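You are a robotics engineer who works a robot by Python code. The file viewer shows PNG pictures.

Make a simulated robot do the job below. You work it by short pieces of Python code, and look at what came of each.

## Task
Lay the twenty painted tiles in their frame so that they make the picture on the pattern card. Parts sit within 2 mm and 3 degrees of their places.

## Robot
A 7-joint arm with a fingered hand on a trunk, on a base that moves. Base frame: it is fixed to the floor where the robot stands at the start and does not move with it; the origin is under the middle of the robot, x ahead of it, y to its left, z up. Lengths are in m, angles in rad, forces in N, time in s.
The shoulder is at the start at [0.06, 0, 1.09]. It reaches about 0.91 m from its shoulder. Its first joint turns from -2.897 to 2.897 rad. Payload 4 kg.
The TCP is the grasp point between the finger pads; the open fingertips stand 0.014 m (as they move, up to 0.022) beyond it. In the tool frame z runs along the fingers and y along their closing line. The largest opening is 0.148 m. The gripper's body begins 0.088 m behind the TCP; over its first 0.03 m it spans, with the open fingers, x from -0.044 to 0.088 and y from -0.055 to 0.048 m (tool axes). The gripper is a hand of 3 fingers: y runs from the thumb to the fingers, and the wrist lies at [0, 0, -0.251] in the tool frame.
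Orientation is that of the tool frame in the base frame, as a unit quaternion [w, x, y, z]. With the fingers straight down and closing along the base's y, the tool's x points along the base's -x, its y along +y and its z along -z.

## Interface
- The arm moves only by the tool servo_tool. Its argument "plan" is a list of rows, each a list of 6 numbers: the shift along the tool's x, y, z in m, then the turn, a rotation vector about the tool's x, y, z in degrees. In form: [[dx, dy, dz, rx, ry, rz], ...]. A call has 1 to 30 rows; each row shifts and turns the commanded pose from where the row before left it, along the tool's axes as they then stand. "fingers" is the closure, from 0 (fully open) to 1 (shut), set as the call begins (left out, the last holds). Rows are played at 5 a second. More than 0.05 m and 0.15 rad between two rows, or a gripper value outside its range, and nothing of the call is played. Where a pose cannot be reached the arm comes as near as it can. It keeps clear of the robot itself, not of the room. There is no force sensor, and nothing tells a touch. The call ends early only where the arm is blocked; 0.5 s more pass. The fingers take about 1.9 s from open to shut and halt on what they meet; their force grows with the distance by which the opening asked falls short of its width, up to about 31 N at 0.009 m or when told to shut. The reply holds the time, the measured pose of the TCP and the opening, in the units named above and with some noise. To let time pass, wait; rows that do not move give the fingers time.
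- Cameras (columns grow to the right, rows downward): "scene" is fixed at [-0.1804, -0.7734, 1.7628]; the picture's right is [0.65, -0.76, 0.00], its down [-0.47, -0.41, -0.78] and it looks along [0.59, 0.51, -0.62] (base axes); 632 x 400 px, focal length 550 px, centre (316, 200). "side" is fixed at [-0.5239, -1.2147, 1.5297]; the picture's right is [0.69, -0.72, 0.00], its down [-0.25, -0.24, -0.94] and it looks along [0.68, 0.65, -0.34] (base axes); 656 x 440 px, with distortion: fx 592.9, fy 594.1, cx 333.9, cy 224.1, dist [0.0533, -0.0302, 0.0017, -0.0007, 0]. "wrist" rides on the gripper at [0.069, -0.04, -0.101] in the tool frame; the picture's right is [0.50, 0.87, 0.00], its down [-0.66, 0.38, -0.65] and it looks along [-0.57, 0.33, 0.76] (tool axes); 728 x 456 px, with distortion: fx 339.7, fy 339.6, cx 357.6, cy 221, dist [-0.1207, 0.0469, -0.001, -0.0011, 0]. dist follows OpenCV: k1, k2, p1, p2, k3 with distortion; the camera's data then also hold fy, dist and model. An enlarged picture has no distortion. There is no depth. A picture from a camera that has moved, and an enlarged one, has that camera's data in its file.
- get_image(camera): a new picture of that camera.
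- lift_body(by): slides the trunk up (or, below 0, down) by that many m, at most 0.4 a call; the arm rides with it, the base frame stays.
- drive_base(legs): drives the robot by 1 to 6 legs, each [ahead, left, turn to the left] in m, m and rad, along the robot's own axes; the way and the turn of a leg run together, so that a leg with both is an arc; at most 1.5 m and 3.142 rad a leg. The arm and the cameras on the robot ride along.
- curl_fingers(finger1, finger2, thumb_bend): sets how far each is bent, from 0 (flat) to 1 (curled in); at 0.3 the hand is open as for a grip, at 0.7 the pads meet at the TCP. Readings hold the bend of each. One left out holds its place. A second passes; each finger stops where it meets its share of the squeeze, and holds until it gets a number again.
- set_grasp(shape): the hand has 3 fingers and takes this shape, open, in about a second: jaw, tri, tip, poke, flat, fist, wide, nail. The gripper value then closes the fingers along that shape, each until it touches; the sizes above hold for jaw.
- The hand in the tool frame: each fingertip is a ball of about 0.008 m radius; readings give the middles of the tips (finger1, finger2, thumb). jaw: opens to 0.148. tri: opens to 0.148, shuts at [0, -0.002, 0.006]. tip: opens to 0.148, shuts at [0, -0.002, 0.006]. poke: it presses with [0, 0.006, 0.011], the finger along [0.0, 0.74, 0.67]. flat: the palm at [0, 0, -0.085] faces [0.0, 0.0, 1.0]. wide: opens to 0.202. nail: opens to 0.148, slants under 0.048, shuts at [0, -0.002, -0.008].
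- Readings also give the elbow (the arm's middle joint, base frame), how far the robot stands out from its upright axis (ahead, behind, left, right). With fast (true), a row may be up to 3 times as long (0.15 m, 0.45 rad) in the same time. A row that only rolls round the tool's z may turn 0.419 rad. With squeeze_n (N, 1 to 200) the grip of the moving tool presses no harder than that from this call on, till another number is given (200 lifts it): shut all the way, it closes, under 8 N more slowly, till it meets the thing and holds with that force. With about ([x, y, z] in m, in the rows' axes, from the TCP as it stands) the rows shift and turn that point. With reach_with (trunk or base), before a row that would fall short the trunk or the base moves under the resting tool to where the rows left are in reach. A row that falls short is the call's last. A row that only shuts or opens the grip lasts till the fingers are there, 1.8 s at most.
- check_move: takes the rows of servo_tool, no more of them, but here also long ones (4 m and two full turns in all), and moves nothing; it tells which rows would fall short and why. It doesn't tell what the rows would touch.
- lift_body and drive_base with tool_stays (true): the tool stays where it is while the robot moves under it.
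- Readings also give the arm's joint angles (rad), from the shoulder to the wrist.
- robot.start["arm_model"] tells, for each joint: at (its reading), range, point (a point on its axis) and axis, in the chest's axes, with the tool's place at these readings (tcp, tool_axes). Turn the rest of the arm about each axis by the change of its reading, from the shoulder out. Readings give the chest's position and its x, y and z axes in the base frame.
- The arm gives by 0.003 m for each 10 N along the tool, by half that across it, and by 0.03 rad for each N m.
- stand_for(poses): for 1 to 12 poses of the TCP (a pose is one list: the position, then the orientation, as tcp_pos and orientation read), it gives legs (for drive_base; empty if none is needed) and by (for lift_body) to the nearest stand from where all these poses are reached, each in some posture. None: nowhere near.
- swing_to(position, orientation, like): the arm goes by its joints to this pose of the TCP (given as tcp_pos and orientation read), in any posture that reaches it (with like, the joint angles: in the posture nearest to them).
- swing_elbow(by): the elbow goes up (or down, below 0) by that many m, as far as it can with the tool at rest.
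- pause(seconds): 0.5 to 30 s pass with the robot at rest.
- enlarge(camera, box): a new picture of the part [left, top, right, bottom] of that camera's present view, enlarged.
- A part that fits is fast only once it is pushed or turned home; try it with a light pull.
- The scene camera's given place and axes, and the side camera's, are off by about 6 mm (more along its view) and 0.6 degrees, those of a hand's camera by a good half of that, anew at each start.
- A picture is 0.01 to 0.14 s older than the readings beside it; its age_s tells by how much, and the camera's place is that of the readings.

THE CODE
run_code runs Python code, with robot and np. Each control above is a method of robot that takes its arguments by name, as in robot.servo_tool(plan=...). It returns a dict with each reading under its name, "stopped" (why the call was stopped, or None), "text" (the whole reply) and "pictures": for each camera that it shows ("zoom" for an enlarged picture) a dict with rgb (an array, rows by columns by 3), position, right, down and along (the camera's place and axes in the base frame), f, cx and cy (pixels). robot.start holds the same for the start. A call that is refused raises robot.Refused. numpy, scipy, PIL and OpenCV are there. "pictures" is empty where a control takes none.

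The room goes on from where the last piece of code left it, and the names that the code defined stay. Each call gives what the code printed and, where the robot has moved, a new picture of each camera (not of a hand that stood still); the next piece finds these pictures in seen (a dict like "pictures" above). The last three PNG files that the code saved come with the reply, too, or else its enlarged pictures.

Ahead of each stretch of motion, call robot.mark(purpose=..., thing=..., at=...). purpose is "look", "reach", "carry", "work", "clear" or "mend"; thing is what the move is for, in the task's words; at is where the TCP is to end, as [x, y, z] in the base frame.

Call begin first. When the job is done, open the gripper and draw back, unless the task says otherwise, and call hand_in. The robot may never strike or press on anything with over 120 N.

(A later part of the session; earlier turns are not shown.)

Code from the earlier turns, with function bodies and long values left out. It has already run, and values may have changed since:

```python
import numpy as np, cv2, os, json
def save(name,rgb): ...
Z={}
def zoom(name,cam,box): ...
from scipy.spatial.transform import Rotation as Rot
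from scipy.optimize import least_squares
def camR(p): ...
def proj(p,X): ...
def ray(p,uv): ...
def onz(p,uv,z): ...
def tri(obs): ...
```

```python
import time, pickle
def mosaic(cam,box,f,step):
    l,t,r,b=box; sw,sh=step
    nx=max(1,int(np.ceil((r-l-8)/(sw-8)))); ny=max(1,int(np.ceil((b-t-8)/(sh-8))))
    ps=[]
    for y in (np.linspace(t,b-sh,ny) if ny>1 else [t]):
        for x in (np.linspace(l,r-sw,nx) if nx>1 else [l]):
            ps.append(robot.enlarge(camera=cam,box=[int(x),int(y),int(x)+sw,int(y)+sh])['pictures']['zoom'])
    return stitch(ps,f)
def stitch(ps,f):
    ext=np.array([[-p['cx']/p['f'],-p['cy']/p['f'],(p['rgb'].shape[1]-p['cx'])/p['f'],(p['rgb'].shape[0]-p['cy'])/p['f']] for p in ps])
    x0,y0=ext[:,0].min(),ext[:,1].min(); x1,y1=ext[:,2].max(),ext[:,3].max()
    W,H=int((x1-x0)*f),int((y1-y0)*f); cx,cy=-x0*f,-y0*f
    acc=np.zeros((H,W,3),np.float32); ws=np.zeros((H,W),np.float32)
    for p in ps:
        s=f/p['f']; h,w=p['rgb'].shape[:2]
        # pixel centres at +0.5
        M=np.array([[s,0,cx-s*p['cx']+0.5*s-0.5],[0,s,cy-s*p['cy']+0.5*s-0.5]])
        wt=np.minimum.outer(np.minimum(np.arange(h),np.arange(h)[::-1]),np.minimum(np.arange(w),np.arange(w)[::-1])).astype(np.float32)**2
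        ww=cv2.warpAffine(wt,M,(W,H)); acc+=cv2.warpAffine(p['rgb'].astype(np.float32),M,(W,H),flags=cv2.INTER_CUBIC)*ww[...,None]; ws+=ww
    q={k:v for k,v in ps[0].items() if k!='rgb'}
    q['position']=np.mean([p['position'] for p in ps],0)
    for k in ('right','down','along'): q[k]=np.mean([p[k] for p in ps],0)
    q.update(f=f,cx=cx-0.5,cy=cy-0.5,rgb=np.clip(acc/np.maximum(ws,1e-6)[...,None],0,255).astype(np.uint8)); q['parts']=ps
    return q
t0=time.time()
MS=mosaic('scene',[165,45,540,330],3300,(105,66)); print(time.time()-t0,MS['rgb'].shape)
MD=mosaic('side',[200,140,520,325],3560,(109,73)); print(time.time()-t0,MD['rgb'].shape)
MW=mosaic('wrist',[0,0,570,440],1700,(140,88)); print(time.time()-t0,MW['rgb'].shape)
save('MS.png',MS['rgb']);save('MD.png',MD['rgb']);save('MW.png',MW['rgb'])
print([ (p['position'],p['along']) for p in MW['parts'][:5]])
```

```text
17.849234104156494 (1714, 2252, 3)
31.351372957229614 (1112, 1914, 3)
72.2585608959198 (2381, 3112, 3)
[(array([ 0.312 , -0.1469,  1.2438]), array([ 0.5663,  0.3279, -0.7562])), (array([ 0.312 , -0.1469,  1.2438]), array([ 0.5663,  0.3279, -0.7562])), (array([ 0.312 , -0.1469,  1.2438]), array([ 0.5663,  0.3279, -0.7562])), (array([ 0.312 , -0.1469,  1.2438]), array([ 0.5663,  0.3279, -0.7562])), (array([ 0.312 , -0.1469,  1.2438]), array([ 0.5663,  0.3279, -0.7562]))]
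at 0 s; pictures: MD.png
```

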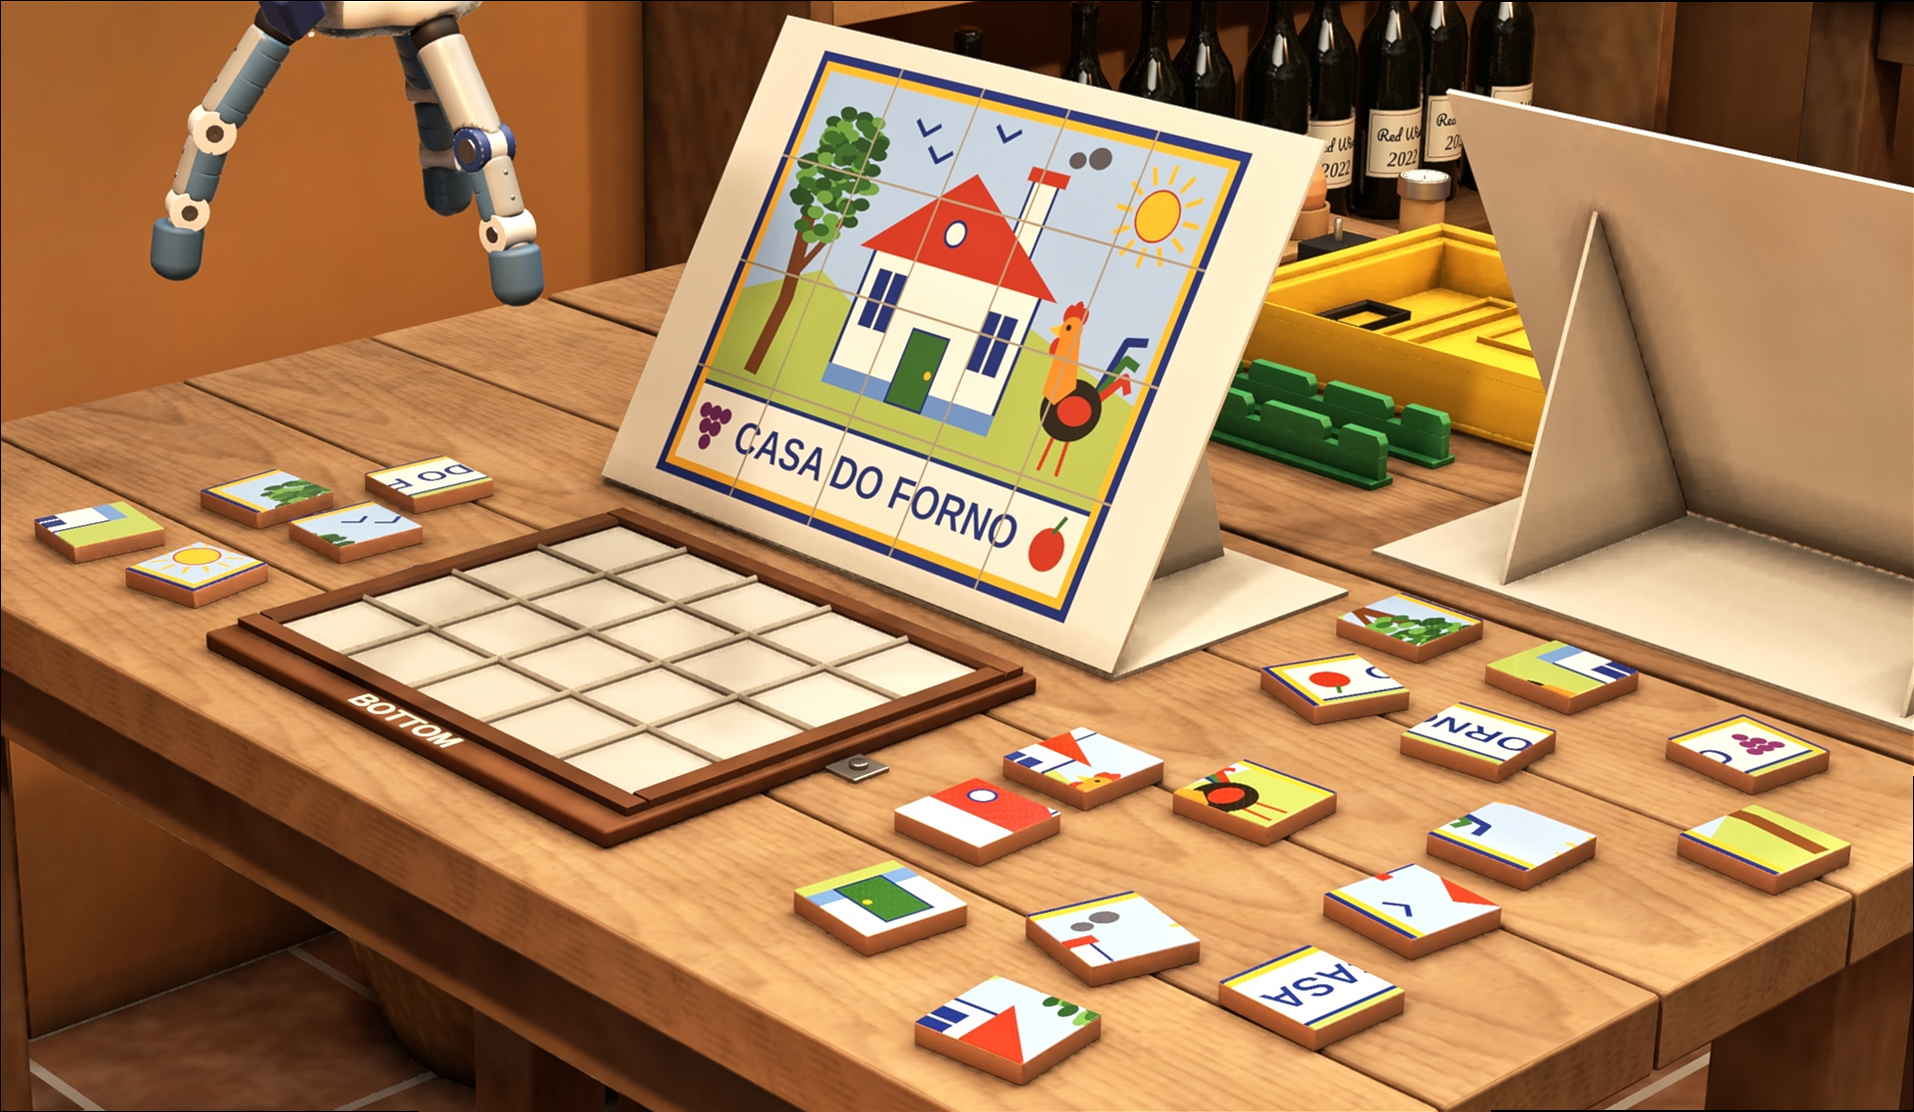

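View /workdir/runs/start0/MS.png

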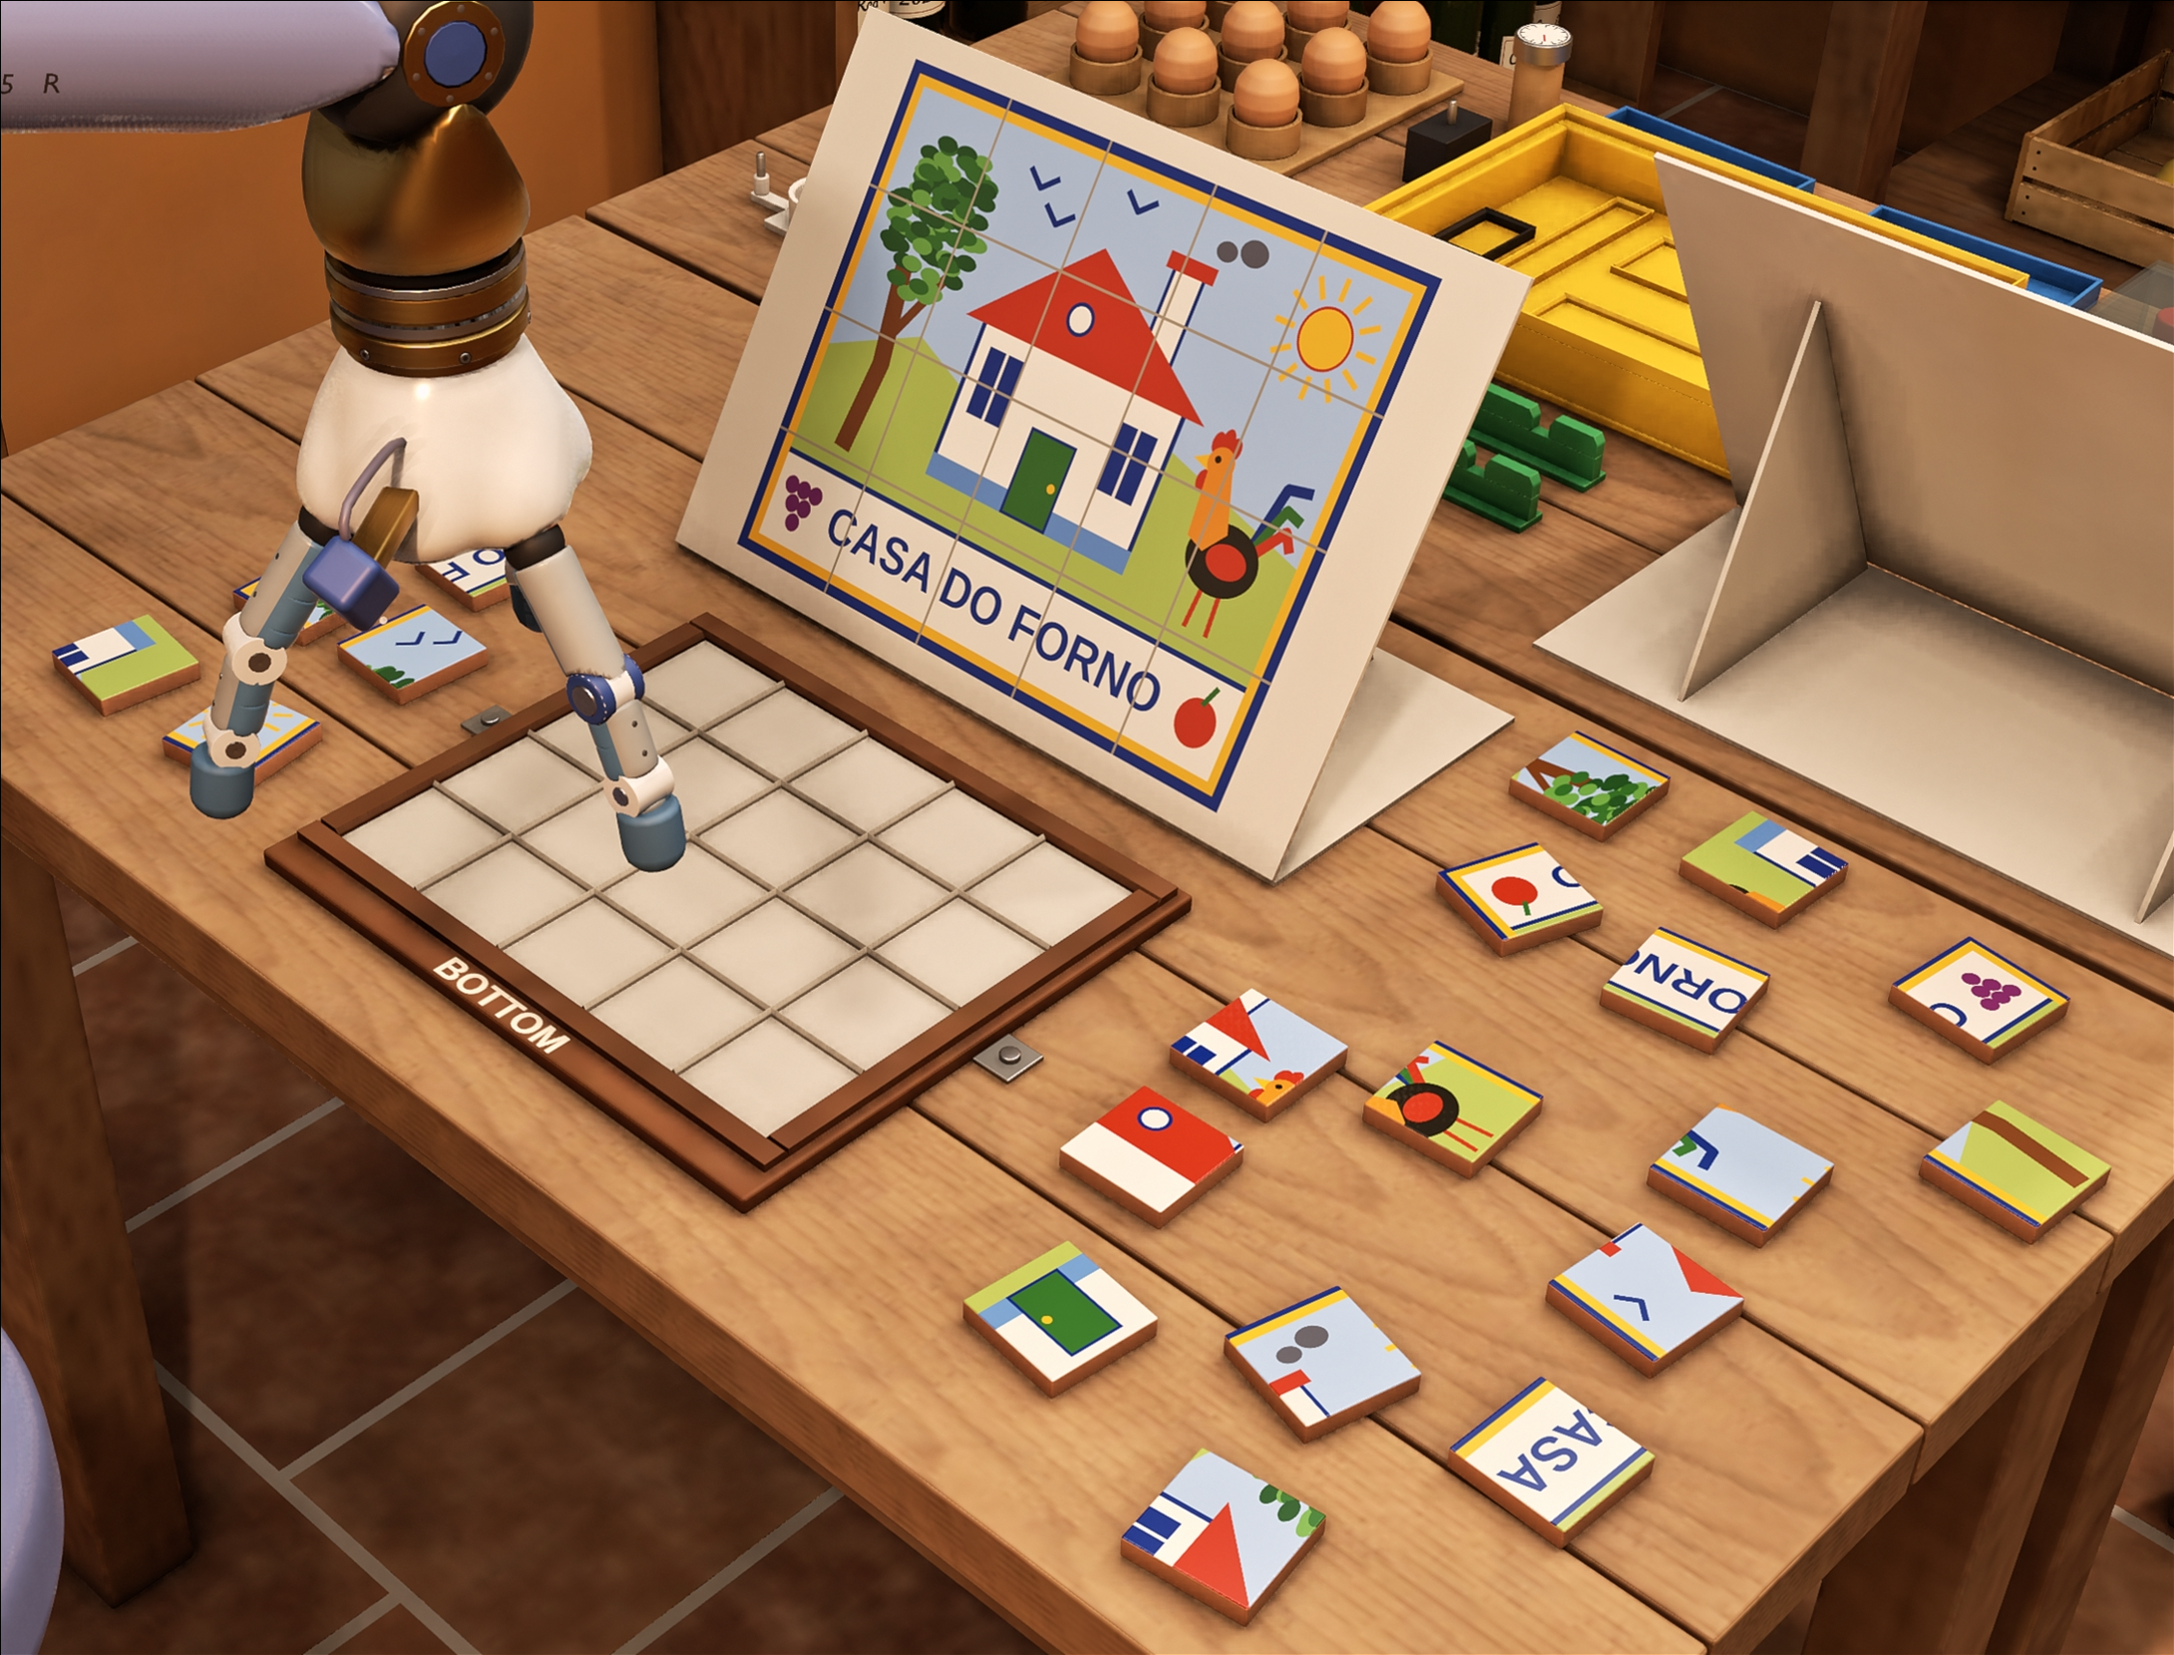

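View /workdir/runs/start0/MW.png

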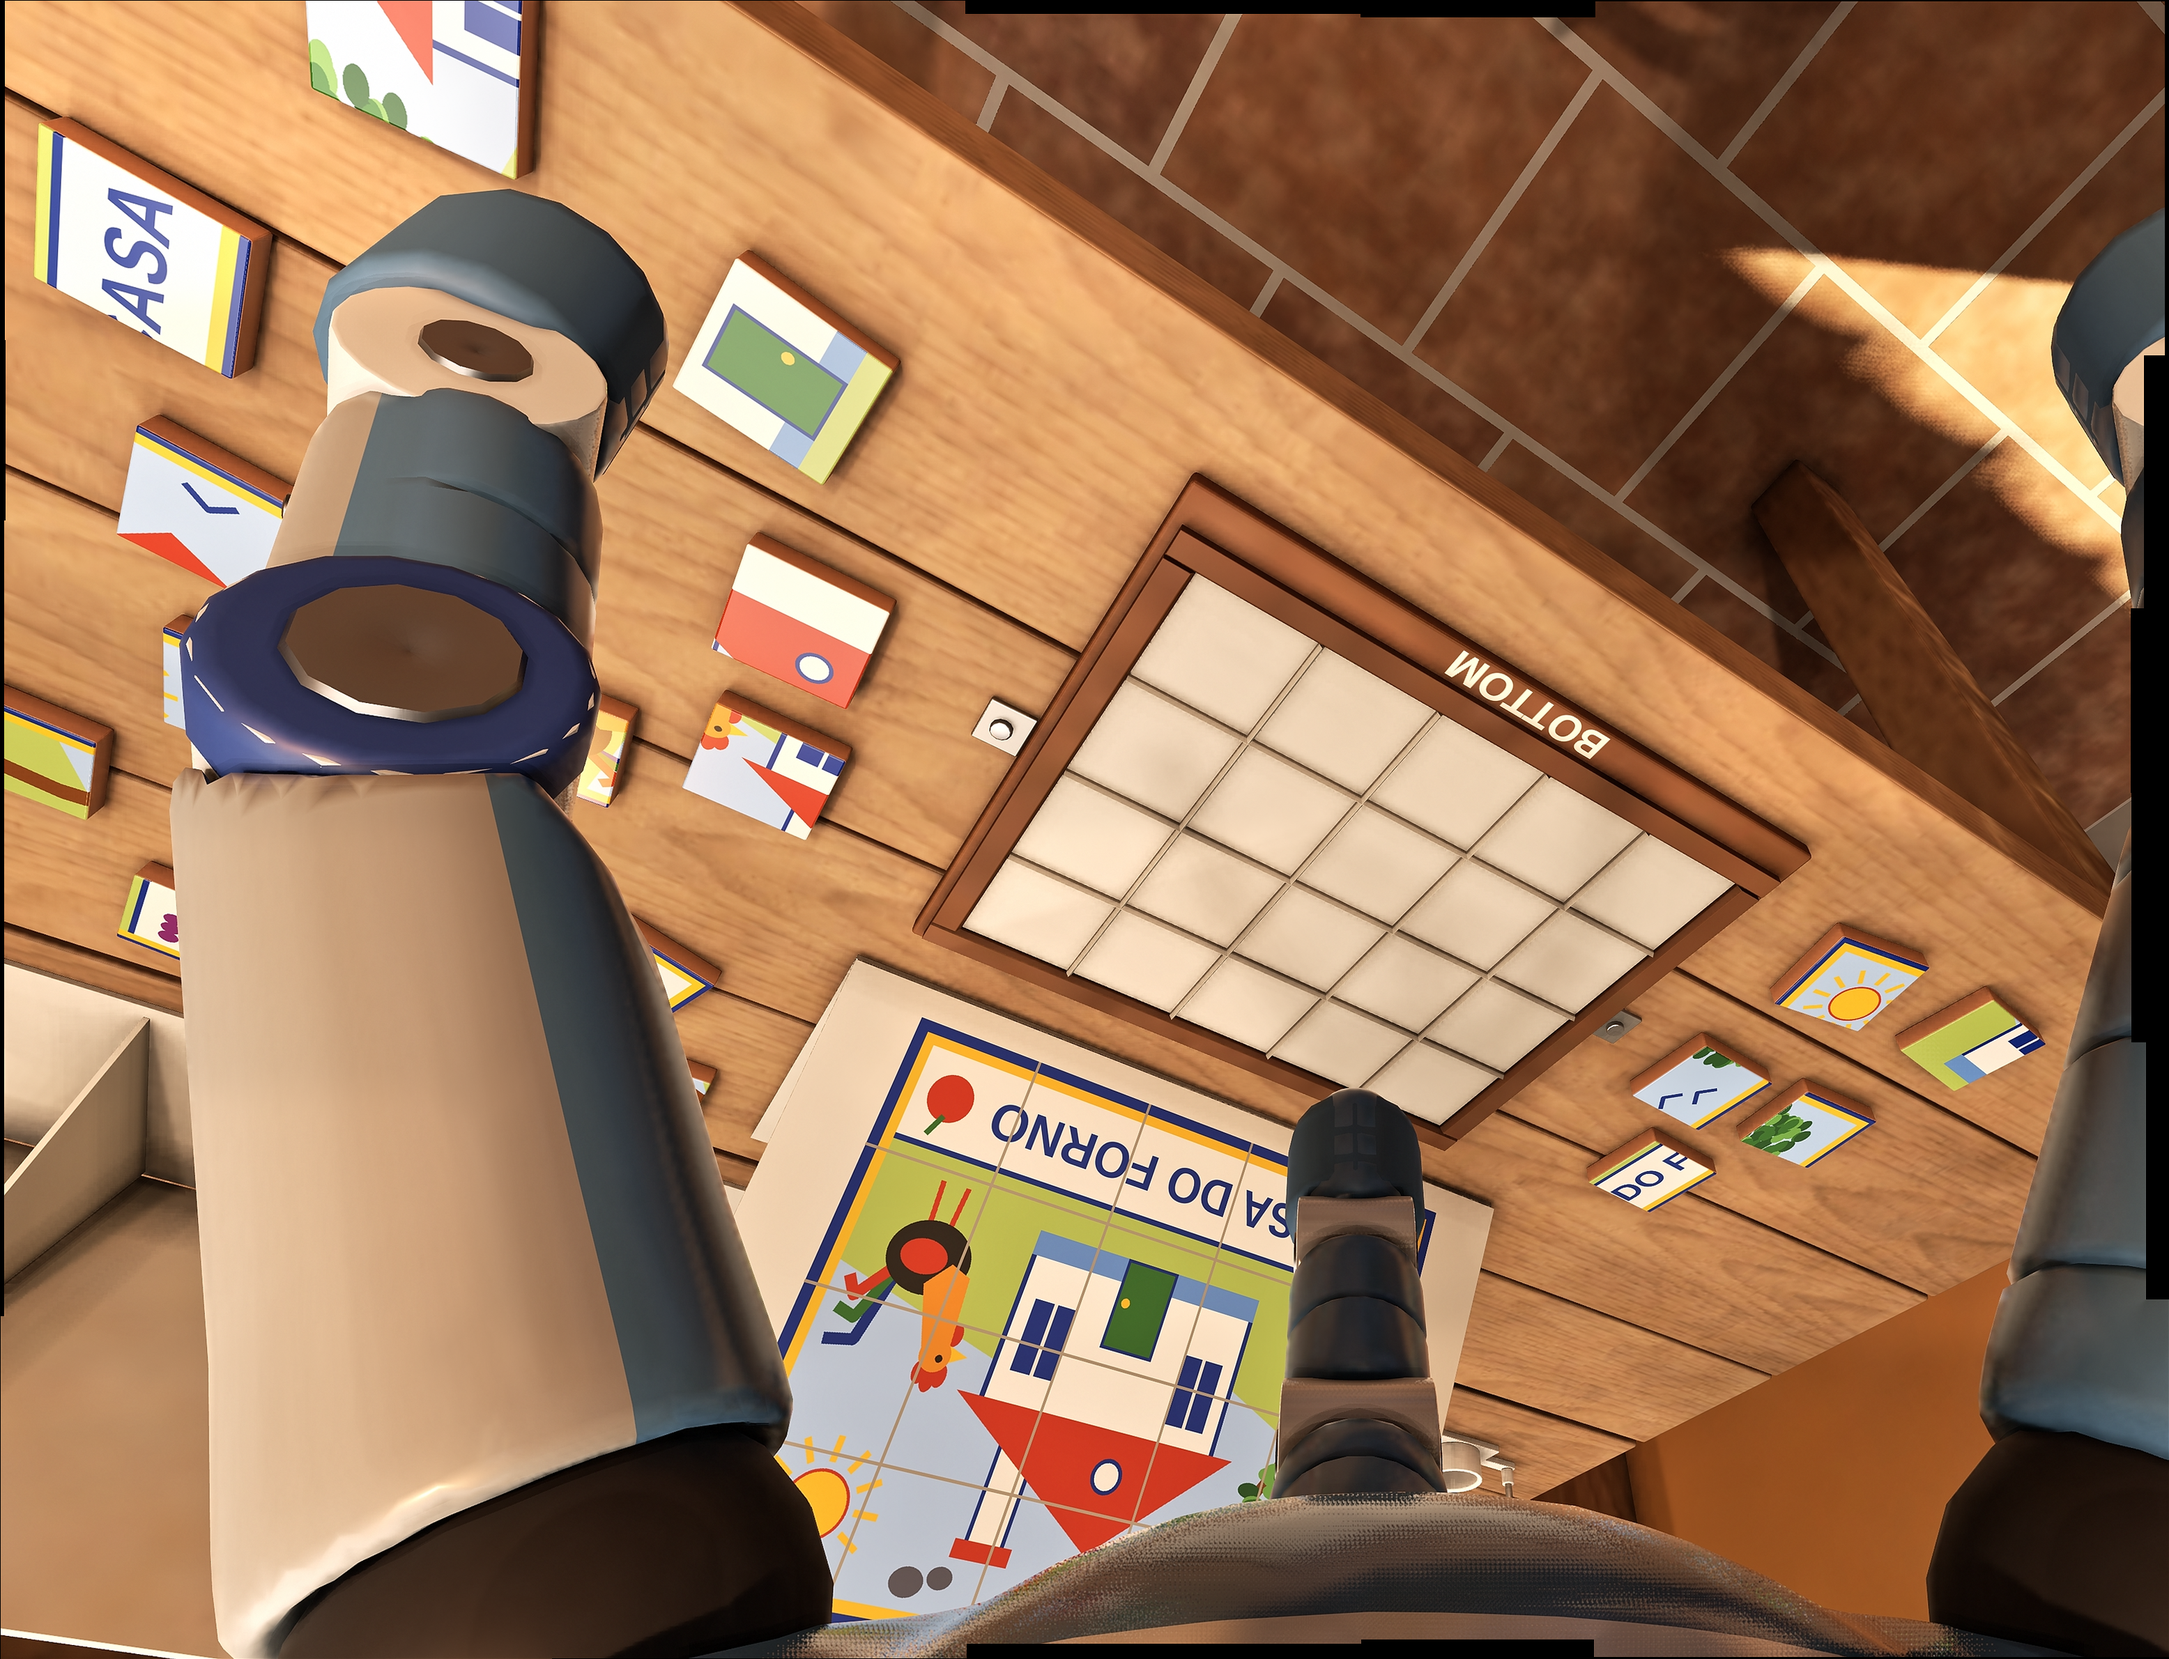

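```python
sS=2252/2207; sW=3112/2196
CS={(1,0):[(1532,795),(1602,742),(1695,790),(1626,842)],(2,3):[(1704,875),(1779,823),(1876,877),(1803,929)],(3,4):[(1459,886),(1561,855),(1627,922),(1525,955)],
(3,3):[(1624,1004),(1686,941),(1797,990),(1739,1056)],(3,0):[(1917,1003),(2000,951),(2101,1014),(2019,1067)],(1,3):[(1188,1064),(1272,1003),(1368,1063),(1285,1126)],
(2,4):[(1384,1122),(1459,1056),(1567,1114),(1493,1182)],(1,2):[(1076,1166),(1162,1102),(1263,1165),(1177,1231)],(1,4):[(1673,1186),(1748,1121),(1861,1183),(1788,1251)],
(2,0):[(1950,1179),(2028,1117),(2142,1184),(2064,1247)],(0,2):[(1570,1301),(1666,1241),(1770,1318),(1675,1382)],(2,2):[(978,1326),(1086,1259),(1175,1335),(1068,1403)],
(0,3):[(1243,1355),(1359,1305),(1442,1396),(1325,1449)],(3,1):[(1471,1468),(1565,1397),(1679,1479),(1587,1555)],(1,1):[(1138,1559),(1220,1469),(1345,1540),(1265,1635)],
(2,1):[(53,661),(150,624),(202,672),(104,712)],(0,1):[(343,660),(432,614),(494,657),(405,702)]}
CD={(1,0):[(1337,617),(1403,593),(1483,620),(1417,646)],(2,3):[(1486,666),(1553,641),(1638,671),(1571,698)],(3,4):[(1261,668),(1353,653),(1409,691),(1316,707)],
(3,3):[(1401,736),(1460,702),(1556,730),(1496,765)],(3,0):[(1666,740),(1741,716),(1830,750),(1755,777)],(1,3):[(1003,758),(1081,727),(1164,760),(1087,792)],
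(2,4):[(1173,793),(1244,759),(1337,792),(1266,828)],(1,2):[(895,812),(974,778),(1060,813),(980,848)],(1,4):[(1427,836),(1497,801),(1596,836),(1525,872)],
(2,0):[(1678,838),(1750,805),(1850,842),(1778,877)],(0,2):[(1324,895),(1413,863),(1501,906),(1412,940)],(2,2):[(794,895),(893,860),(967,900),(867,938)],
(0,3):[(1026,916),(1133,891),(1200,940),(1091,968)],(3,1):[(1219,983),(1309,945),(1404,990),(1315,1031)],(1,1):[(915,1023),(997,975),(1101,1016),(1020,1066)],
(2,1):[(35,517),(122,502),(165,530),(77,546)],(0,1):[(289,524),(368,502),(423,526),(344,548)],(0,4):[(126,570),(200,543),(268,565),(194,592)],
(0,0):[(201,489),(278,469),(333,492),(256,513)],(3,2):[(365,475),(445,455),(494,478),(414,499)]}
# wrist: order L,T,R,B as in scene
CW={(2,2):[(906,376),(834,491),(681,388),(748,260)],(1,2):[(901,617),(857,717),(721,657),(757,551)],(1,3):[(856,767),(817,851),(692,796),(727,710)],
(3,1):[(255,241),(235,384),(35,280),(40,124)],(0,4):[(1953,980),(1882,1045),(1797,1016),(1869,947)],(2,1):[(2071,1056),(1981,1105),(1924,1063),(2013,1013)],
(0,1):[(1793,1096),(1718,1144),(1653,1108),(1729,1058)],(0,0):[(1899,1135),(1831,1182),(1761,1154),(1826,1105)],(3,2):[(1738,1188),(1668,1228),(1610,1195),(1677,1155)]}
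NS={(1,4):(783,1026),(2,4):(881,964),(3,4):(973,904),(1,3):(692,964),(2,3):(789,906),(3,3):(882,849),(1,2):(603,905),(3,2):(793,795),(1,1):(520,848),(3,1):(709,744)}
ND={(1,4):(645,725),(2,4):(737,693),(3,4):(823,663),(1,3):(570,690),(2,3):(663,661),(3,3):(749,632),(1,2):(499,657),(2,2):(591,629),(3,2):(677,602),(1,1):(430,626),(2,1):(522,599),(3,1):(608,573)}
NW={(1,4):(1265,748),(2,4):(1197,837),(3,4):(1137,915),(1,3):(1380,810),(2,3):(1308,893),(3,3):(1245,965),(1,2):(1486,866),(2,2):(1412,943),(3,2):(1345,1010),(1,1):(1585,918),(2,1):(1507,989),(3,1):(1438,1051)}
cardS=np.array([(931,60),(1464,283),(1236,825),(749,551)])*sS; cardD=np.array([(826,51),(1252,154),(1064,623),(656,467)],float)
keys=sorted(CD)
def adj(p,d):
    q=dict(p); R=camR(p)@Rot.from_rotvec(d[3:6]).as_matrix().T
    q['right'],q['down'],q['along']=R; q['position']=p['position']+d[:3]; return q
def R2(a): return np.array([[np.cos(a),-np.sin(a)],[np.sin(a),np.cos(a)]])
SQ=np.array([(-1,1),(1,1),(1,-1),(-1,-1)])*0.5
def tcorn(t,s,z): return np.c_[t[:2]+(SQ*s)@R2(t[2]).T,np.full(4,z)]
x0=[0]*18+[0.82,0.058, 0.675,0.06,-0.08,0.062,0.825]
for k in keys:
    P=onz(MD,CD[k],0.815); d=P[1]-P[0]+P[2]-P[3]; x0+=[*P.mean(0)[:2],np.arctan2(d[1],d[0])]
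x0=np.array(x0,float)
def res(x):
    cs=[adj(MS,x[:6]),adj(MD,x[6:12]),adj(MW,x[12:18])]; zt,s=x[18:20]; fx,fy,fa,p,zr=x[20:25]; r=[]
    for c,C,N,sc in zip(cs,(CS,CD,CW),(NS,ND,NW),(sS,1,sW)):
        for k,v in C.items():
            t=x[25+3*keys.index(k):][:3]; r+=list((proj(c,tcorn(t,s,zt))-np.array(v)*sc).ravel()/1.2)
        for (i,j),v in N.items():
            X=np.r_[np.array([fx,fy])+R2(fa)@np.array([(i-2)*p,(2.5-j)*p]),zr]; r+=list((proj(c,X)[0]-np.array(v)*sc)/1.2)
    for i in range(4):
        X,e=tri([(cs[0],cardS[i]),(cs[1],cardD[i])]); r.append(e[0]/0.0003)
    r+=list(x[:12]/np.tile([.004,.004,.004,.006,.006,.006],2))+list(x[12:18]/np.array([.002]*3+[.0035]*3))
    return np.array(r)
sol=least_squares(res,x0,loss='soft_l1',x_scale=0.01); x=sol.x
print(np.sqrt(np.mean(sol.fun**2)),np.abs(sol.fun).max()); print(x[:18].reshape(3,6)); print(x[18:25])
cov=np.linalg.inv(sol.jac.T@sol.jac); print(np.sqrt(np.diag(cov))[:25])
for i,k in enumerate(keys): print(k,x[25+3*i:27+3*i],np.degrees(x[27+3*i]).round(1))
X0=x.copy()
cS,cD,cW=adj(MS,x[:6]),adj(MD,x[6:12]),adj(MW,x[12:18])
for i in range(4): print(tri([(cS,cardS[i]),(cD,cardD[i])]))
```

```text
1.0753604936527101 5.014263212048794
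[[ 0.0001 -0.0015  0.0023 -0.0003  0.0084  0.006 ]
 [-0.0015  0.0042 -0.0002  0.001  -0.0037 -0.0009]
 [ 0.0003 -0.0004 -0.0004  0.004   0.0055  0.0014]]
[ 0.8266  0.0555  0.6623  0.0552 -0.0733  0.06    0.8301]
[0.0023 0.0029 0.0028 0.0013 0.0019 0.0025 0.0032 0.0042 0.0022 0.0008 0.0011 0.0024 0.0019 0.002  0.0019 0.0009 0.0023 0.0025 0.0027 0.0002 0.0029 0.0027
 0.0031 0.0003 0.0027]
(0, 0) [0.6897 0.3897] -1.0
(0, 1) [0.6894 0.3076] -7.2
(0, 2) [ 0.703 -0.413] -11.2
(0, 3) [ 0.5882 -0.3342] -19.7
(0, 4) [0.5831 0.3174] 5.3
(1, 0) [ 0.9878 -0.2147] -4.9
(1, 1) [ 0.4921 -0.3563] 3.0
(1, 2) [ 0.6392 -0.2112] -2.5
(1, 3) [ 0.7215 -0.2076] -3.9
(1, 4) [ 0.7923 -0.4066] -3.0
(2, 0) [ 0.8699 -0.4935] -6.8
(2, 1) [0.5866 0.4136] -10.1
(2, 2) [ 0.5395 -0.2405] -11.3
(2, 3) [ 0.9843 -0.3118] -6.5
(2, 4) [ 0.7478 -0.292 ] -0.9
(3, 0) [ 0.9628 -0.432 ] -10.9
(3, 1) [ 0.6044 -0.43  ] -6.9
(3, 2) [0.7737 0.341 ] -9.2
(3, 3) [ 0.8832 -0.328 ] 2.2
(3, 4) [ 0.8908 -0.2356] -24.1
(array([0.9993, 0.2293, 1.0667]), [np.float64(0.00025053050357605466), np.float64(0.000250530503575615)])
(array([ 0.974 , -0.1072,  1.0671]), [np.float64(0.0006311343900110982), np.float64(0.0006311343900108259)])
(array([ 0.8373, -0.0989,  0.8353]), [np.float64(0.00034291940722944706), np.float64(0.0003429194072297255)])
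(array([0.8627, 0.2383, 0.835 ]), [np.float64(8.342501682773705e-05), np.float64(8.342501682767567e-05)])
at 0 s; pictures: none, as the robot has not moved
```

```python
def crop(p,box,s,name,pts=None,lines=None):
    l,t,r,b=[int(v) for v in box]; im=cv2.resize(p['rgb'][t:b,l:r],None,fx=s,fy=s,interpolation=cv2.INTER_CUBIC)
    f=lambda uv:((np.array(uv)-[l,t]+0.5)*s-0.5)
    if lines is not None:
        for L in lines:
            uv=f(proj(p,L)); cv2.polylines(im,[(uv*16).astype(np.int32)],False,(0,255,255),1,cv2.LINE_AA,4)
    if pts is not None:
        for uv in f(proj(p,pts)): cv2.circle(im,tuple((uv*16).astype(int)),40,(255,0,255),1,cv2.LINE_AA,4)
    save(name,im); return im
crop(cD,(520,670,920,870),4,'a.png')
crop(cW,(1560,760,2000,1240),3,'b.png')
crop(cD,(780,840,1120,1100),4,'c.png')
```

```text
at 0 s; pictures: a.png, b.png, c.png
```

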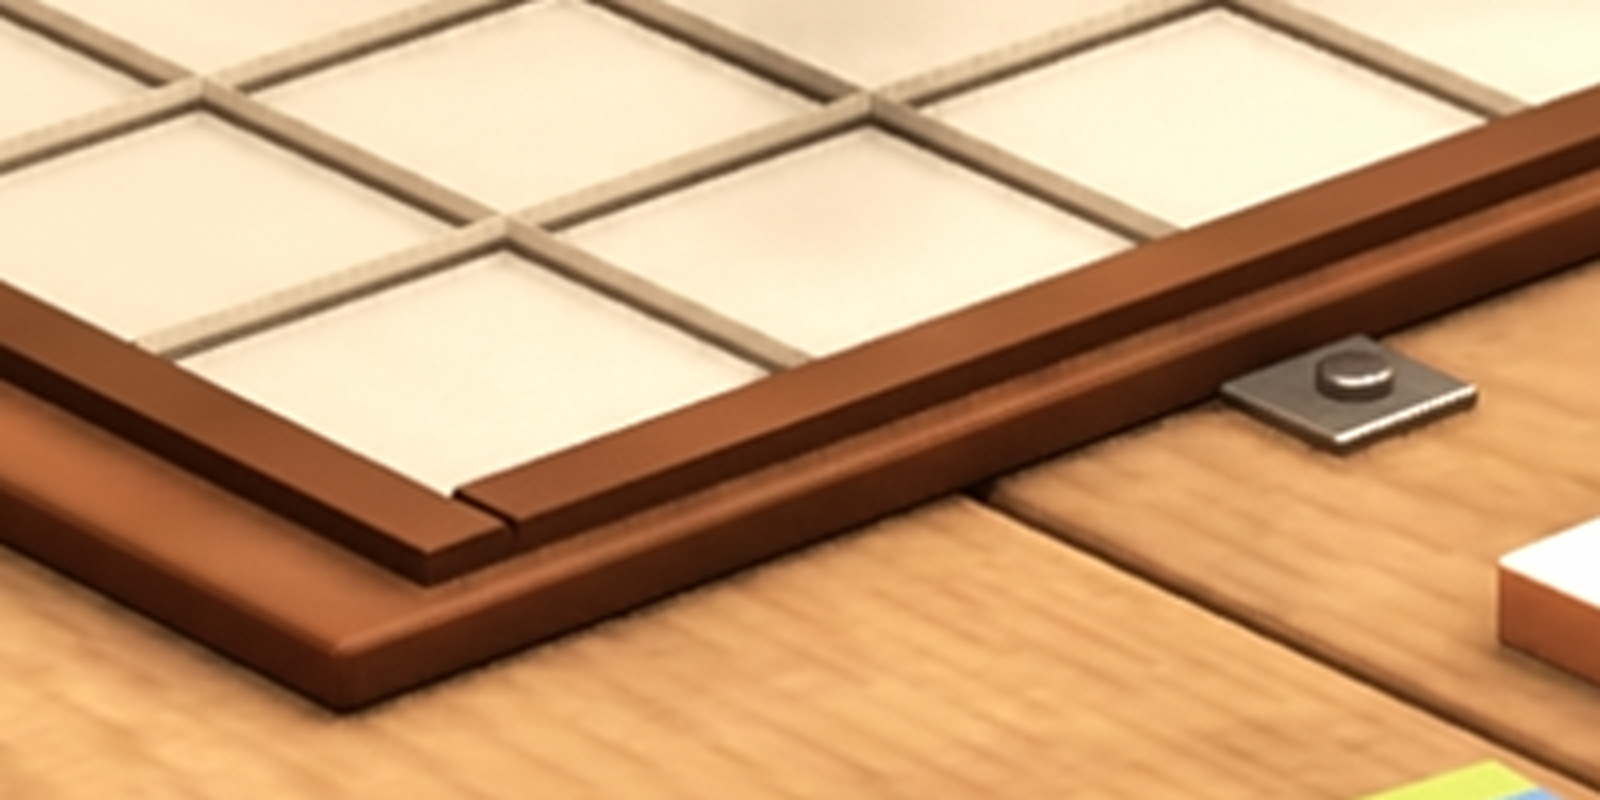

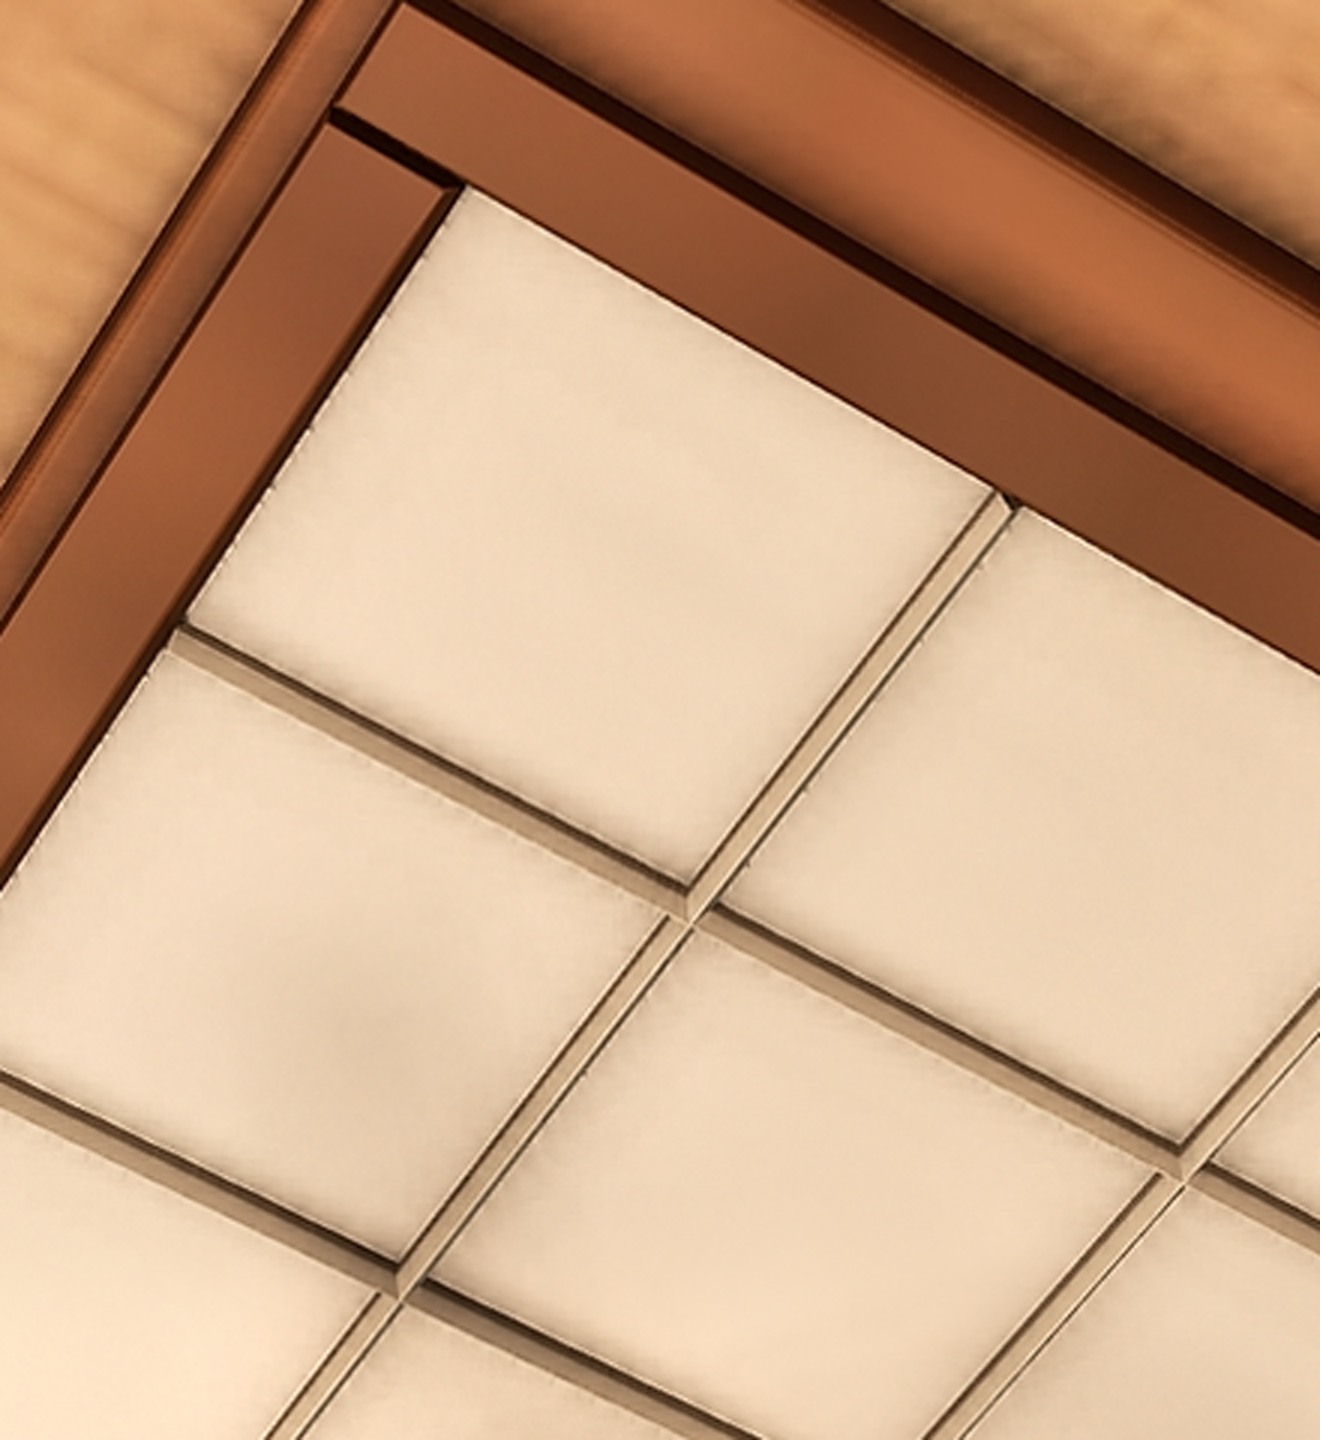

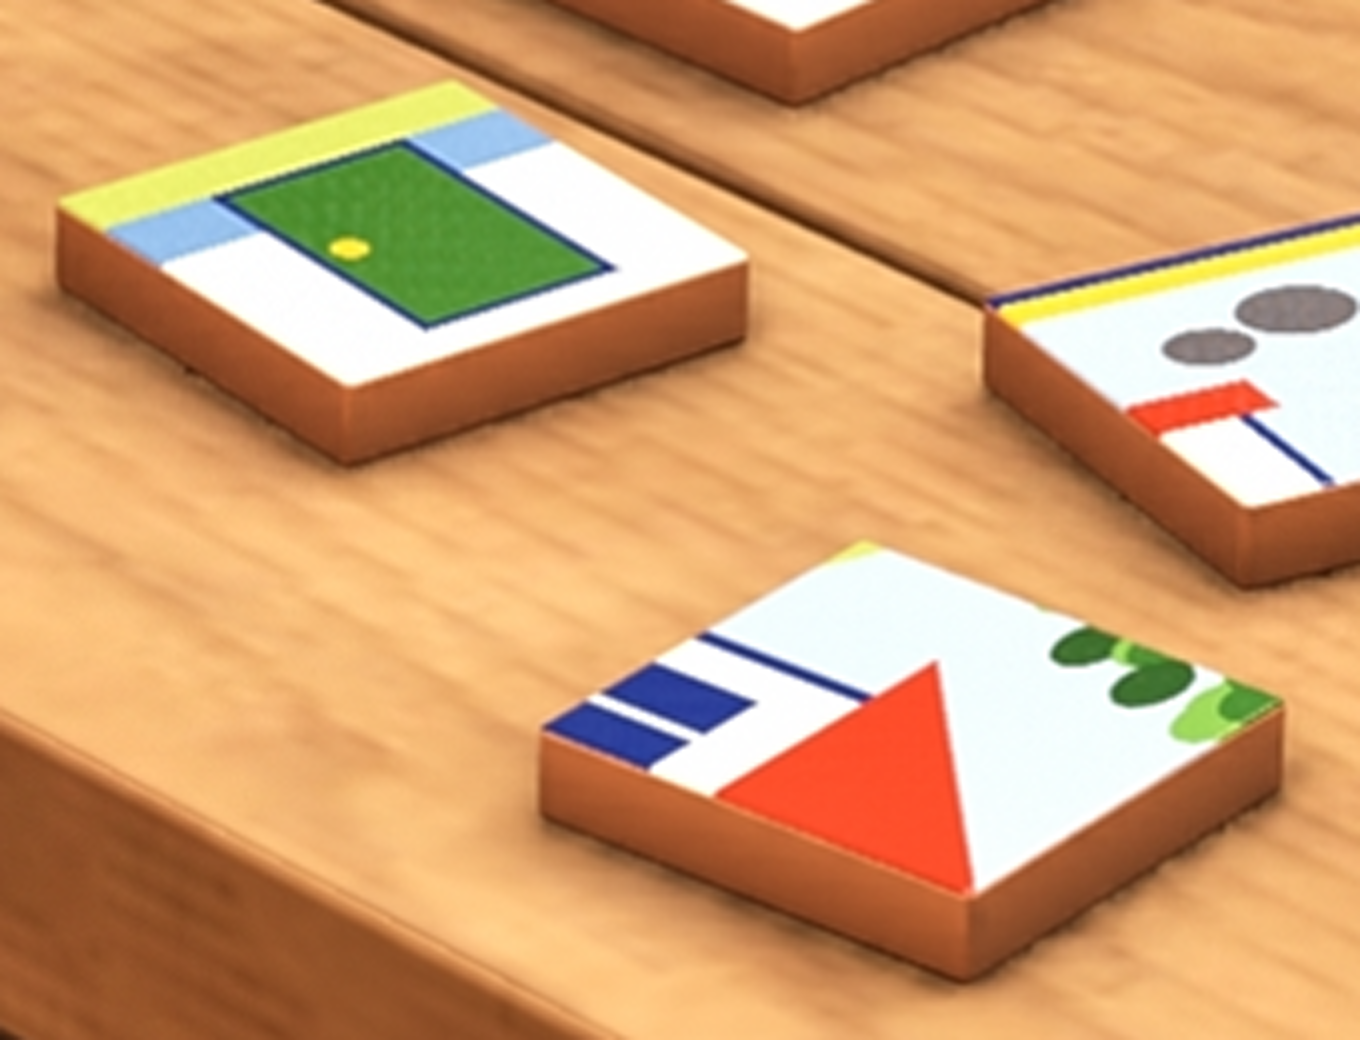

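```python
zt=0.8166
print('table front edge',onz(cS,np.array([(0,795),(700,1290),(1200,1650)])*sS,zt))
print('right edge',onz(cS,np.array([(1740,1675),(1950,1445),(2145,1245)])*sS,zt))
p=robot.start['pictures']; pS=adj(p['scene'],X0[:6]); pD=adj(p['side'],X0[6:12])
print(onz(pS,[(121,144),(415,377),(560,228)],zt)); print(onz(pD,[(161,222),(400,349),(630,228)],zt))
zoom('rob1','side',[0,200,360,440]); zoom('rob2','scene',[0,200,316,400])
qd=[0,0,1,0]
TP={k:X0[25+3*i:28+3*i].copy() for i,k in enumerate(keys)}
def P(x,y,z=0.84): return [float(x),float(y),z]+qd
fr=[P(0.57,0.18),P(0.76,0.17),P(0.75,-0.07),P(0.56,-0.06)]
print(robot.stand_for(poses=fr)['text'])
print(robot.stand_for(poses=fr+[P(*TP[k][:2]) for k in [(0,0),(2,1),(3,2)]])['text'])
print(robot.stand_for(poses=fr+[P(*TP[k][:2]) for k in [(1,0),(2,0),(3,0),(1,1),(2,3)]])['text'])
print(robot.stand_for(poses=fr+[P(*TP[k][:2]) for k in [(1,0),(2,0),(3,0),(1,1),(2,3),(2,1),(3,2)]])['text'])
```

```text
table front edge [[ 0.4843  0.3866  0.8166]
 [ 0.4645 -0.1047  0.8166]
 [ 0.4516 -0.3678  0.8166]]
right edge [[ 0.5698 -0.5216  0.8166]
 [ 0.7197 -0.528   0.8166]
 [ 0.8722 -0.5382  0.8166]]
[[ 0.5092  0.646   0.8166]
 [ 0.4096 -0.5115  0.8166]
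 [ 1.0209 -0.5532  0.8166]]
[[ 0.4969  0.6243  0.8166]
 [ 0.4163 -0.5148  0.8166]
 [ 1.5996 -0.6009  0.8166]]
rob1 (444, 656, 3) {'position': array([-0.5239, -1.2147,  1.5297]), 'right': array([ 0.6928, -0.7212,  0.    ]), 'down': array([-0.2457, -0.236 , -0.9402]), 'along': array([ 0.678 ,  0.6513, -0.3407]), 'f': 1095.0, 'cx': 607.7, 'cy': 46.7, 'age_s': 0.097}
rob2 (400, 632, 3) {'position': array([-0.1804, -0.7734,  1.7628]), 'right': array([ 0.6524, -0.7579,  0.    ]), 'down': array([-0.4735, -0.4076, -0.7808]), 'along': array([ 0.5918,  0.5094, -0.6247]), 'f': 1099.0, 'cx': 632.0, 'cy': 0.0, 'age_s': 0.101}
legs: [[0.225, 0.0, 0.0]]
by: 0.0
legs: [[0.225, 0.15, 0.0]]
by: 0.0
legs: None
by: None
legs: None
by: None
at 0 s; pictures: scene, wrist, side, rob1.png, rob2.png
```

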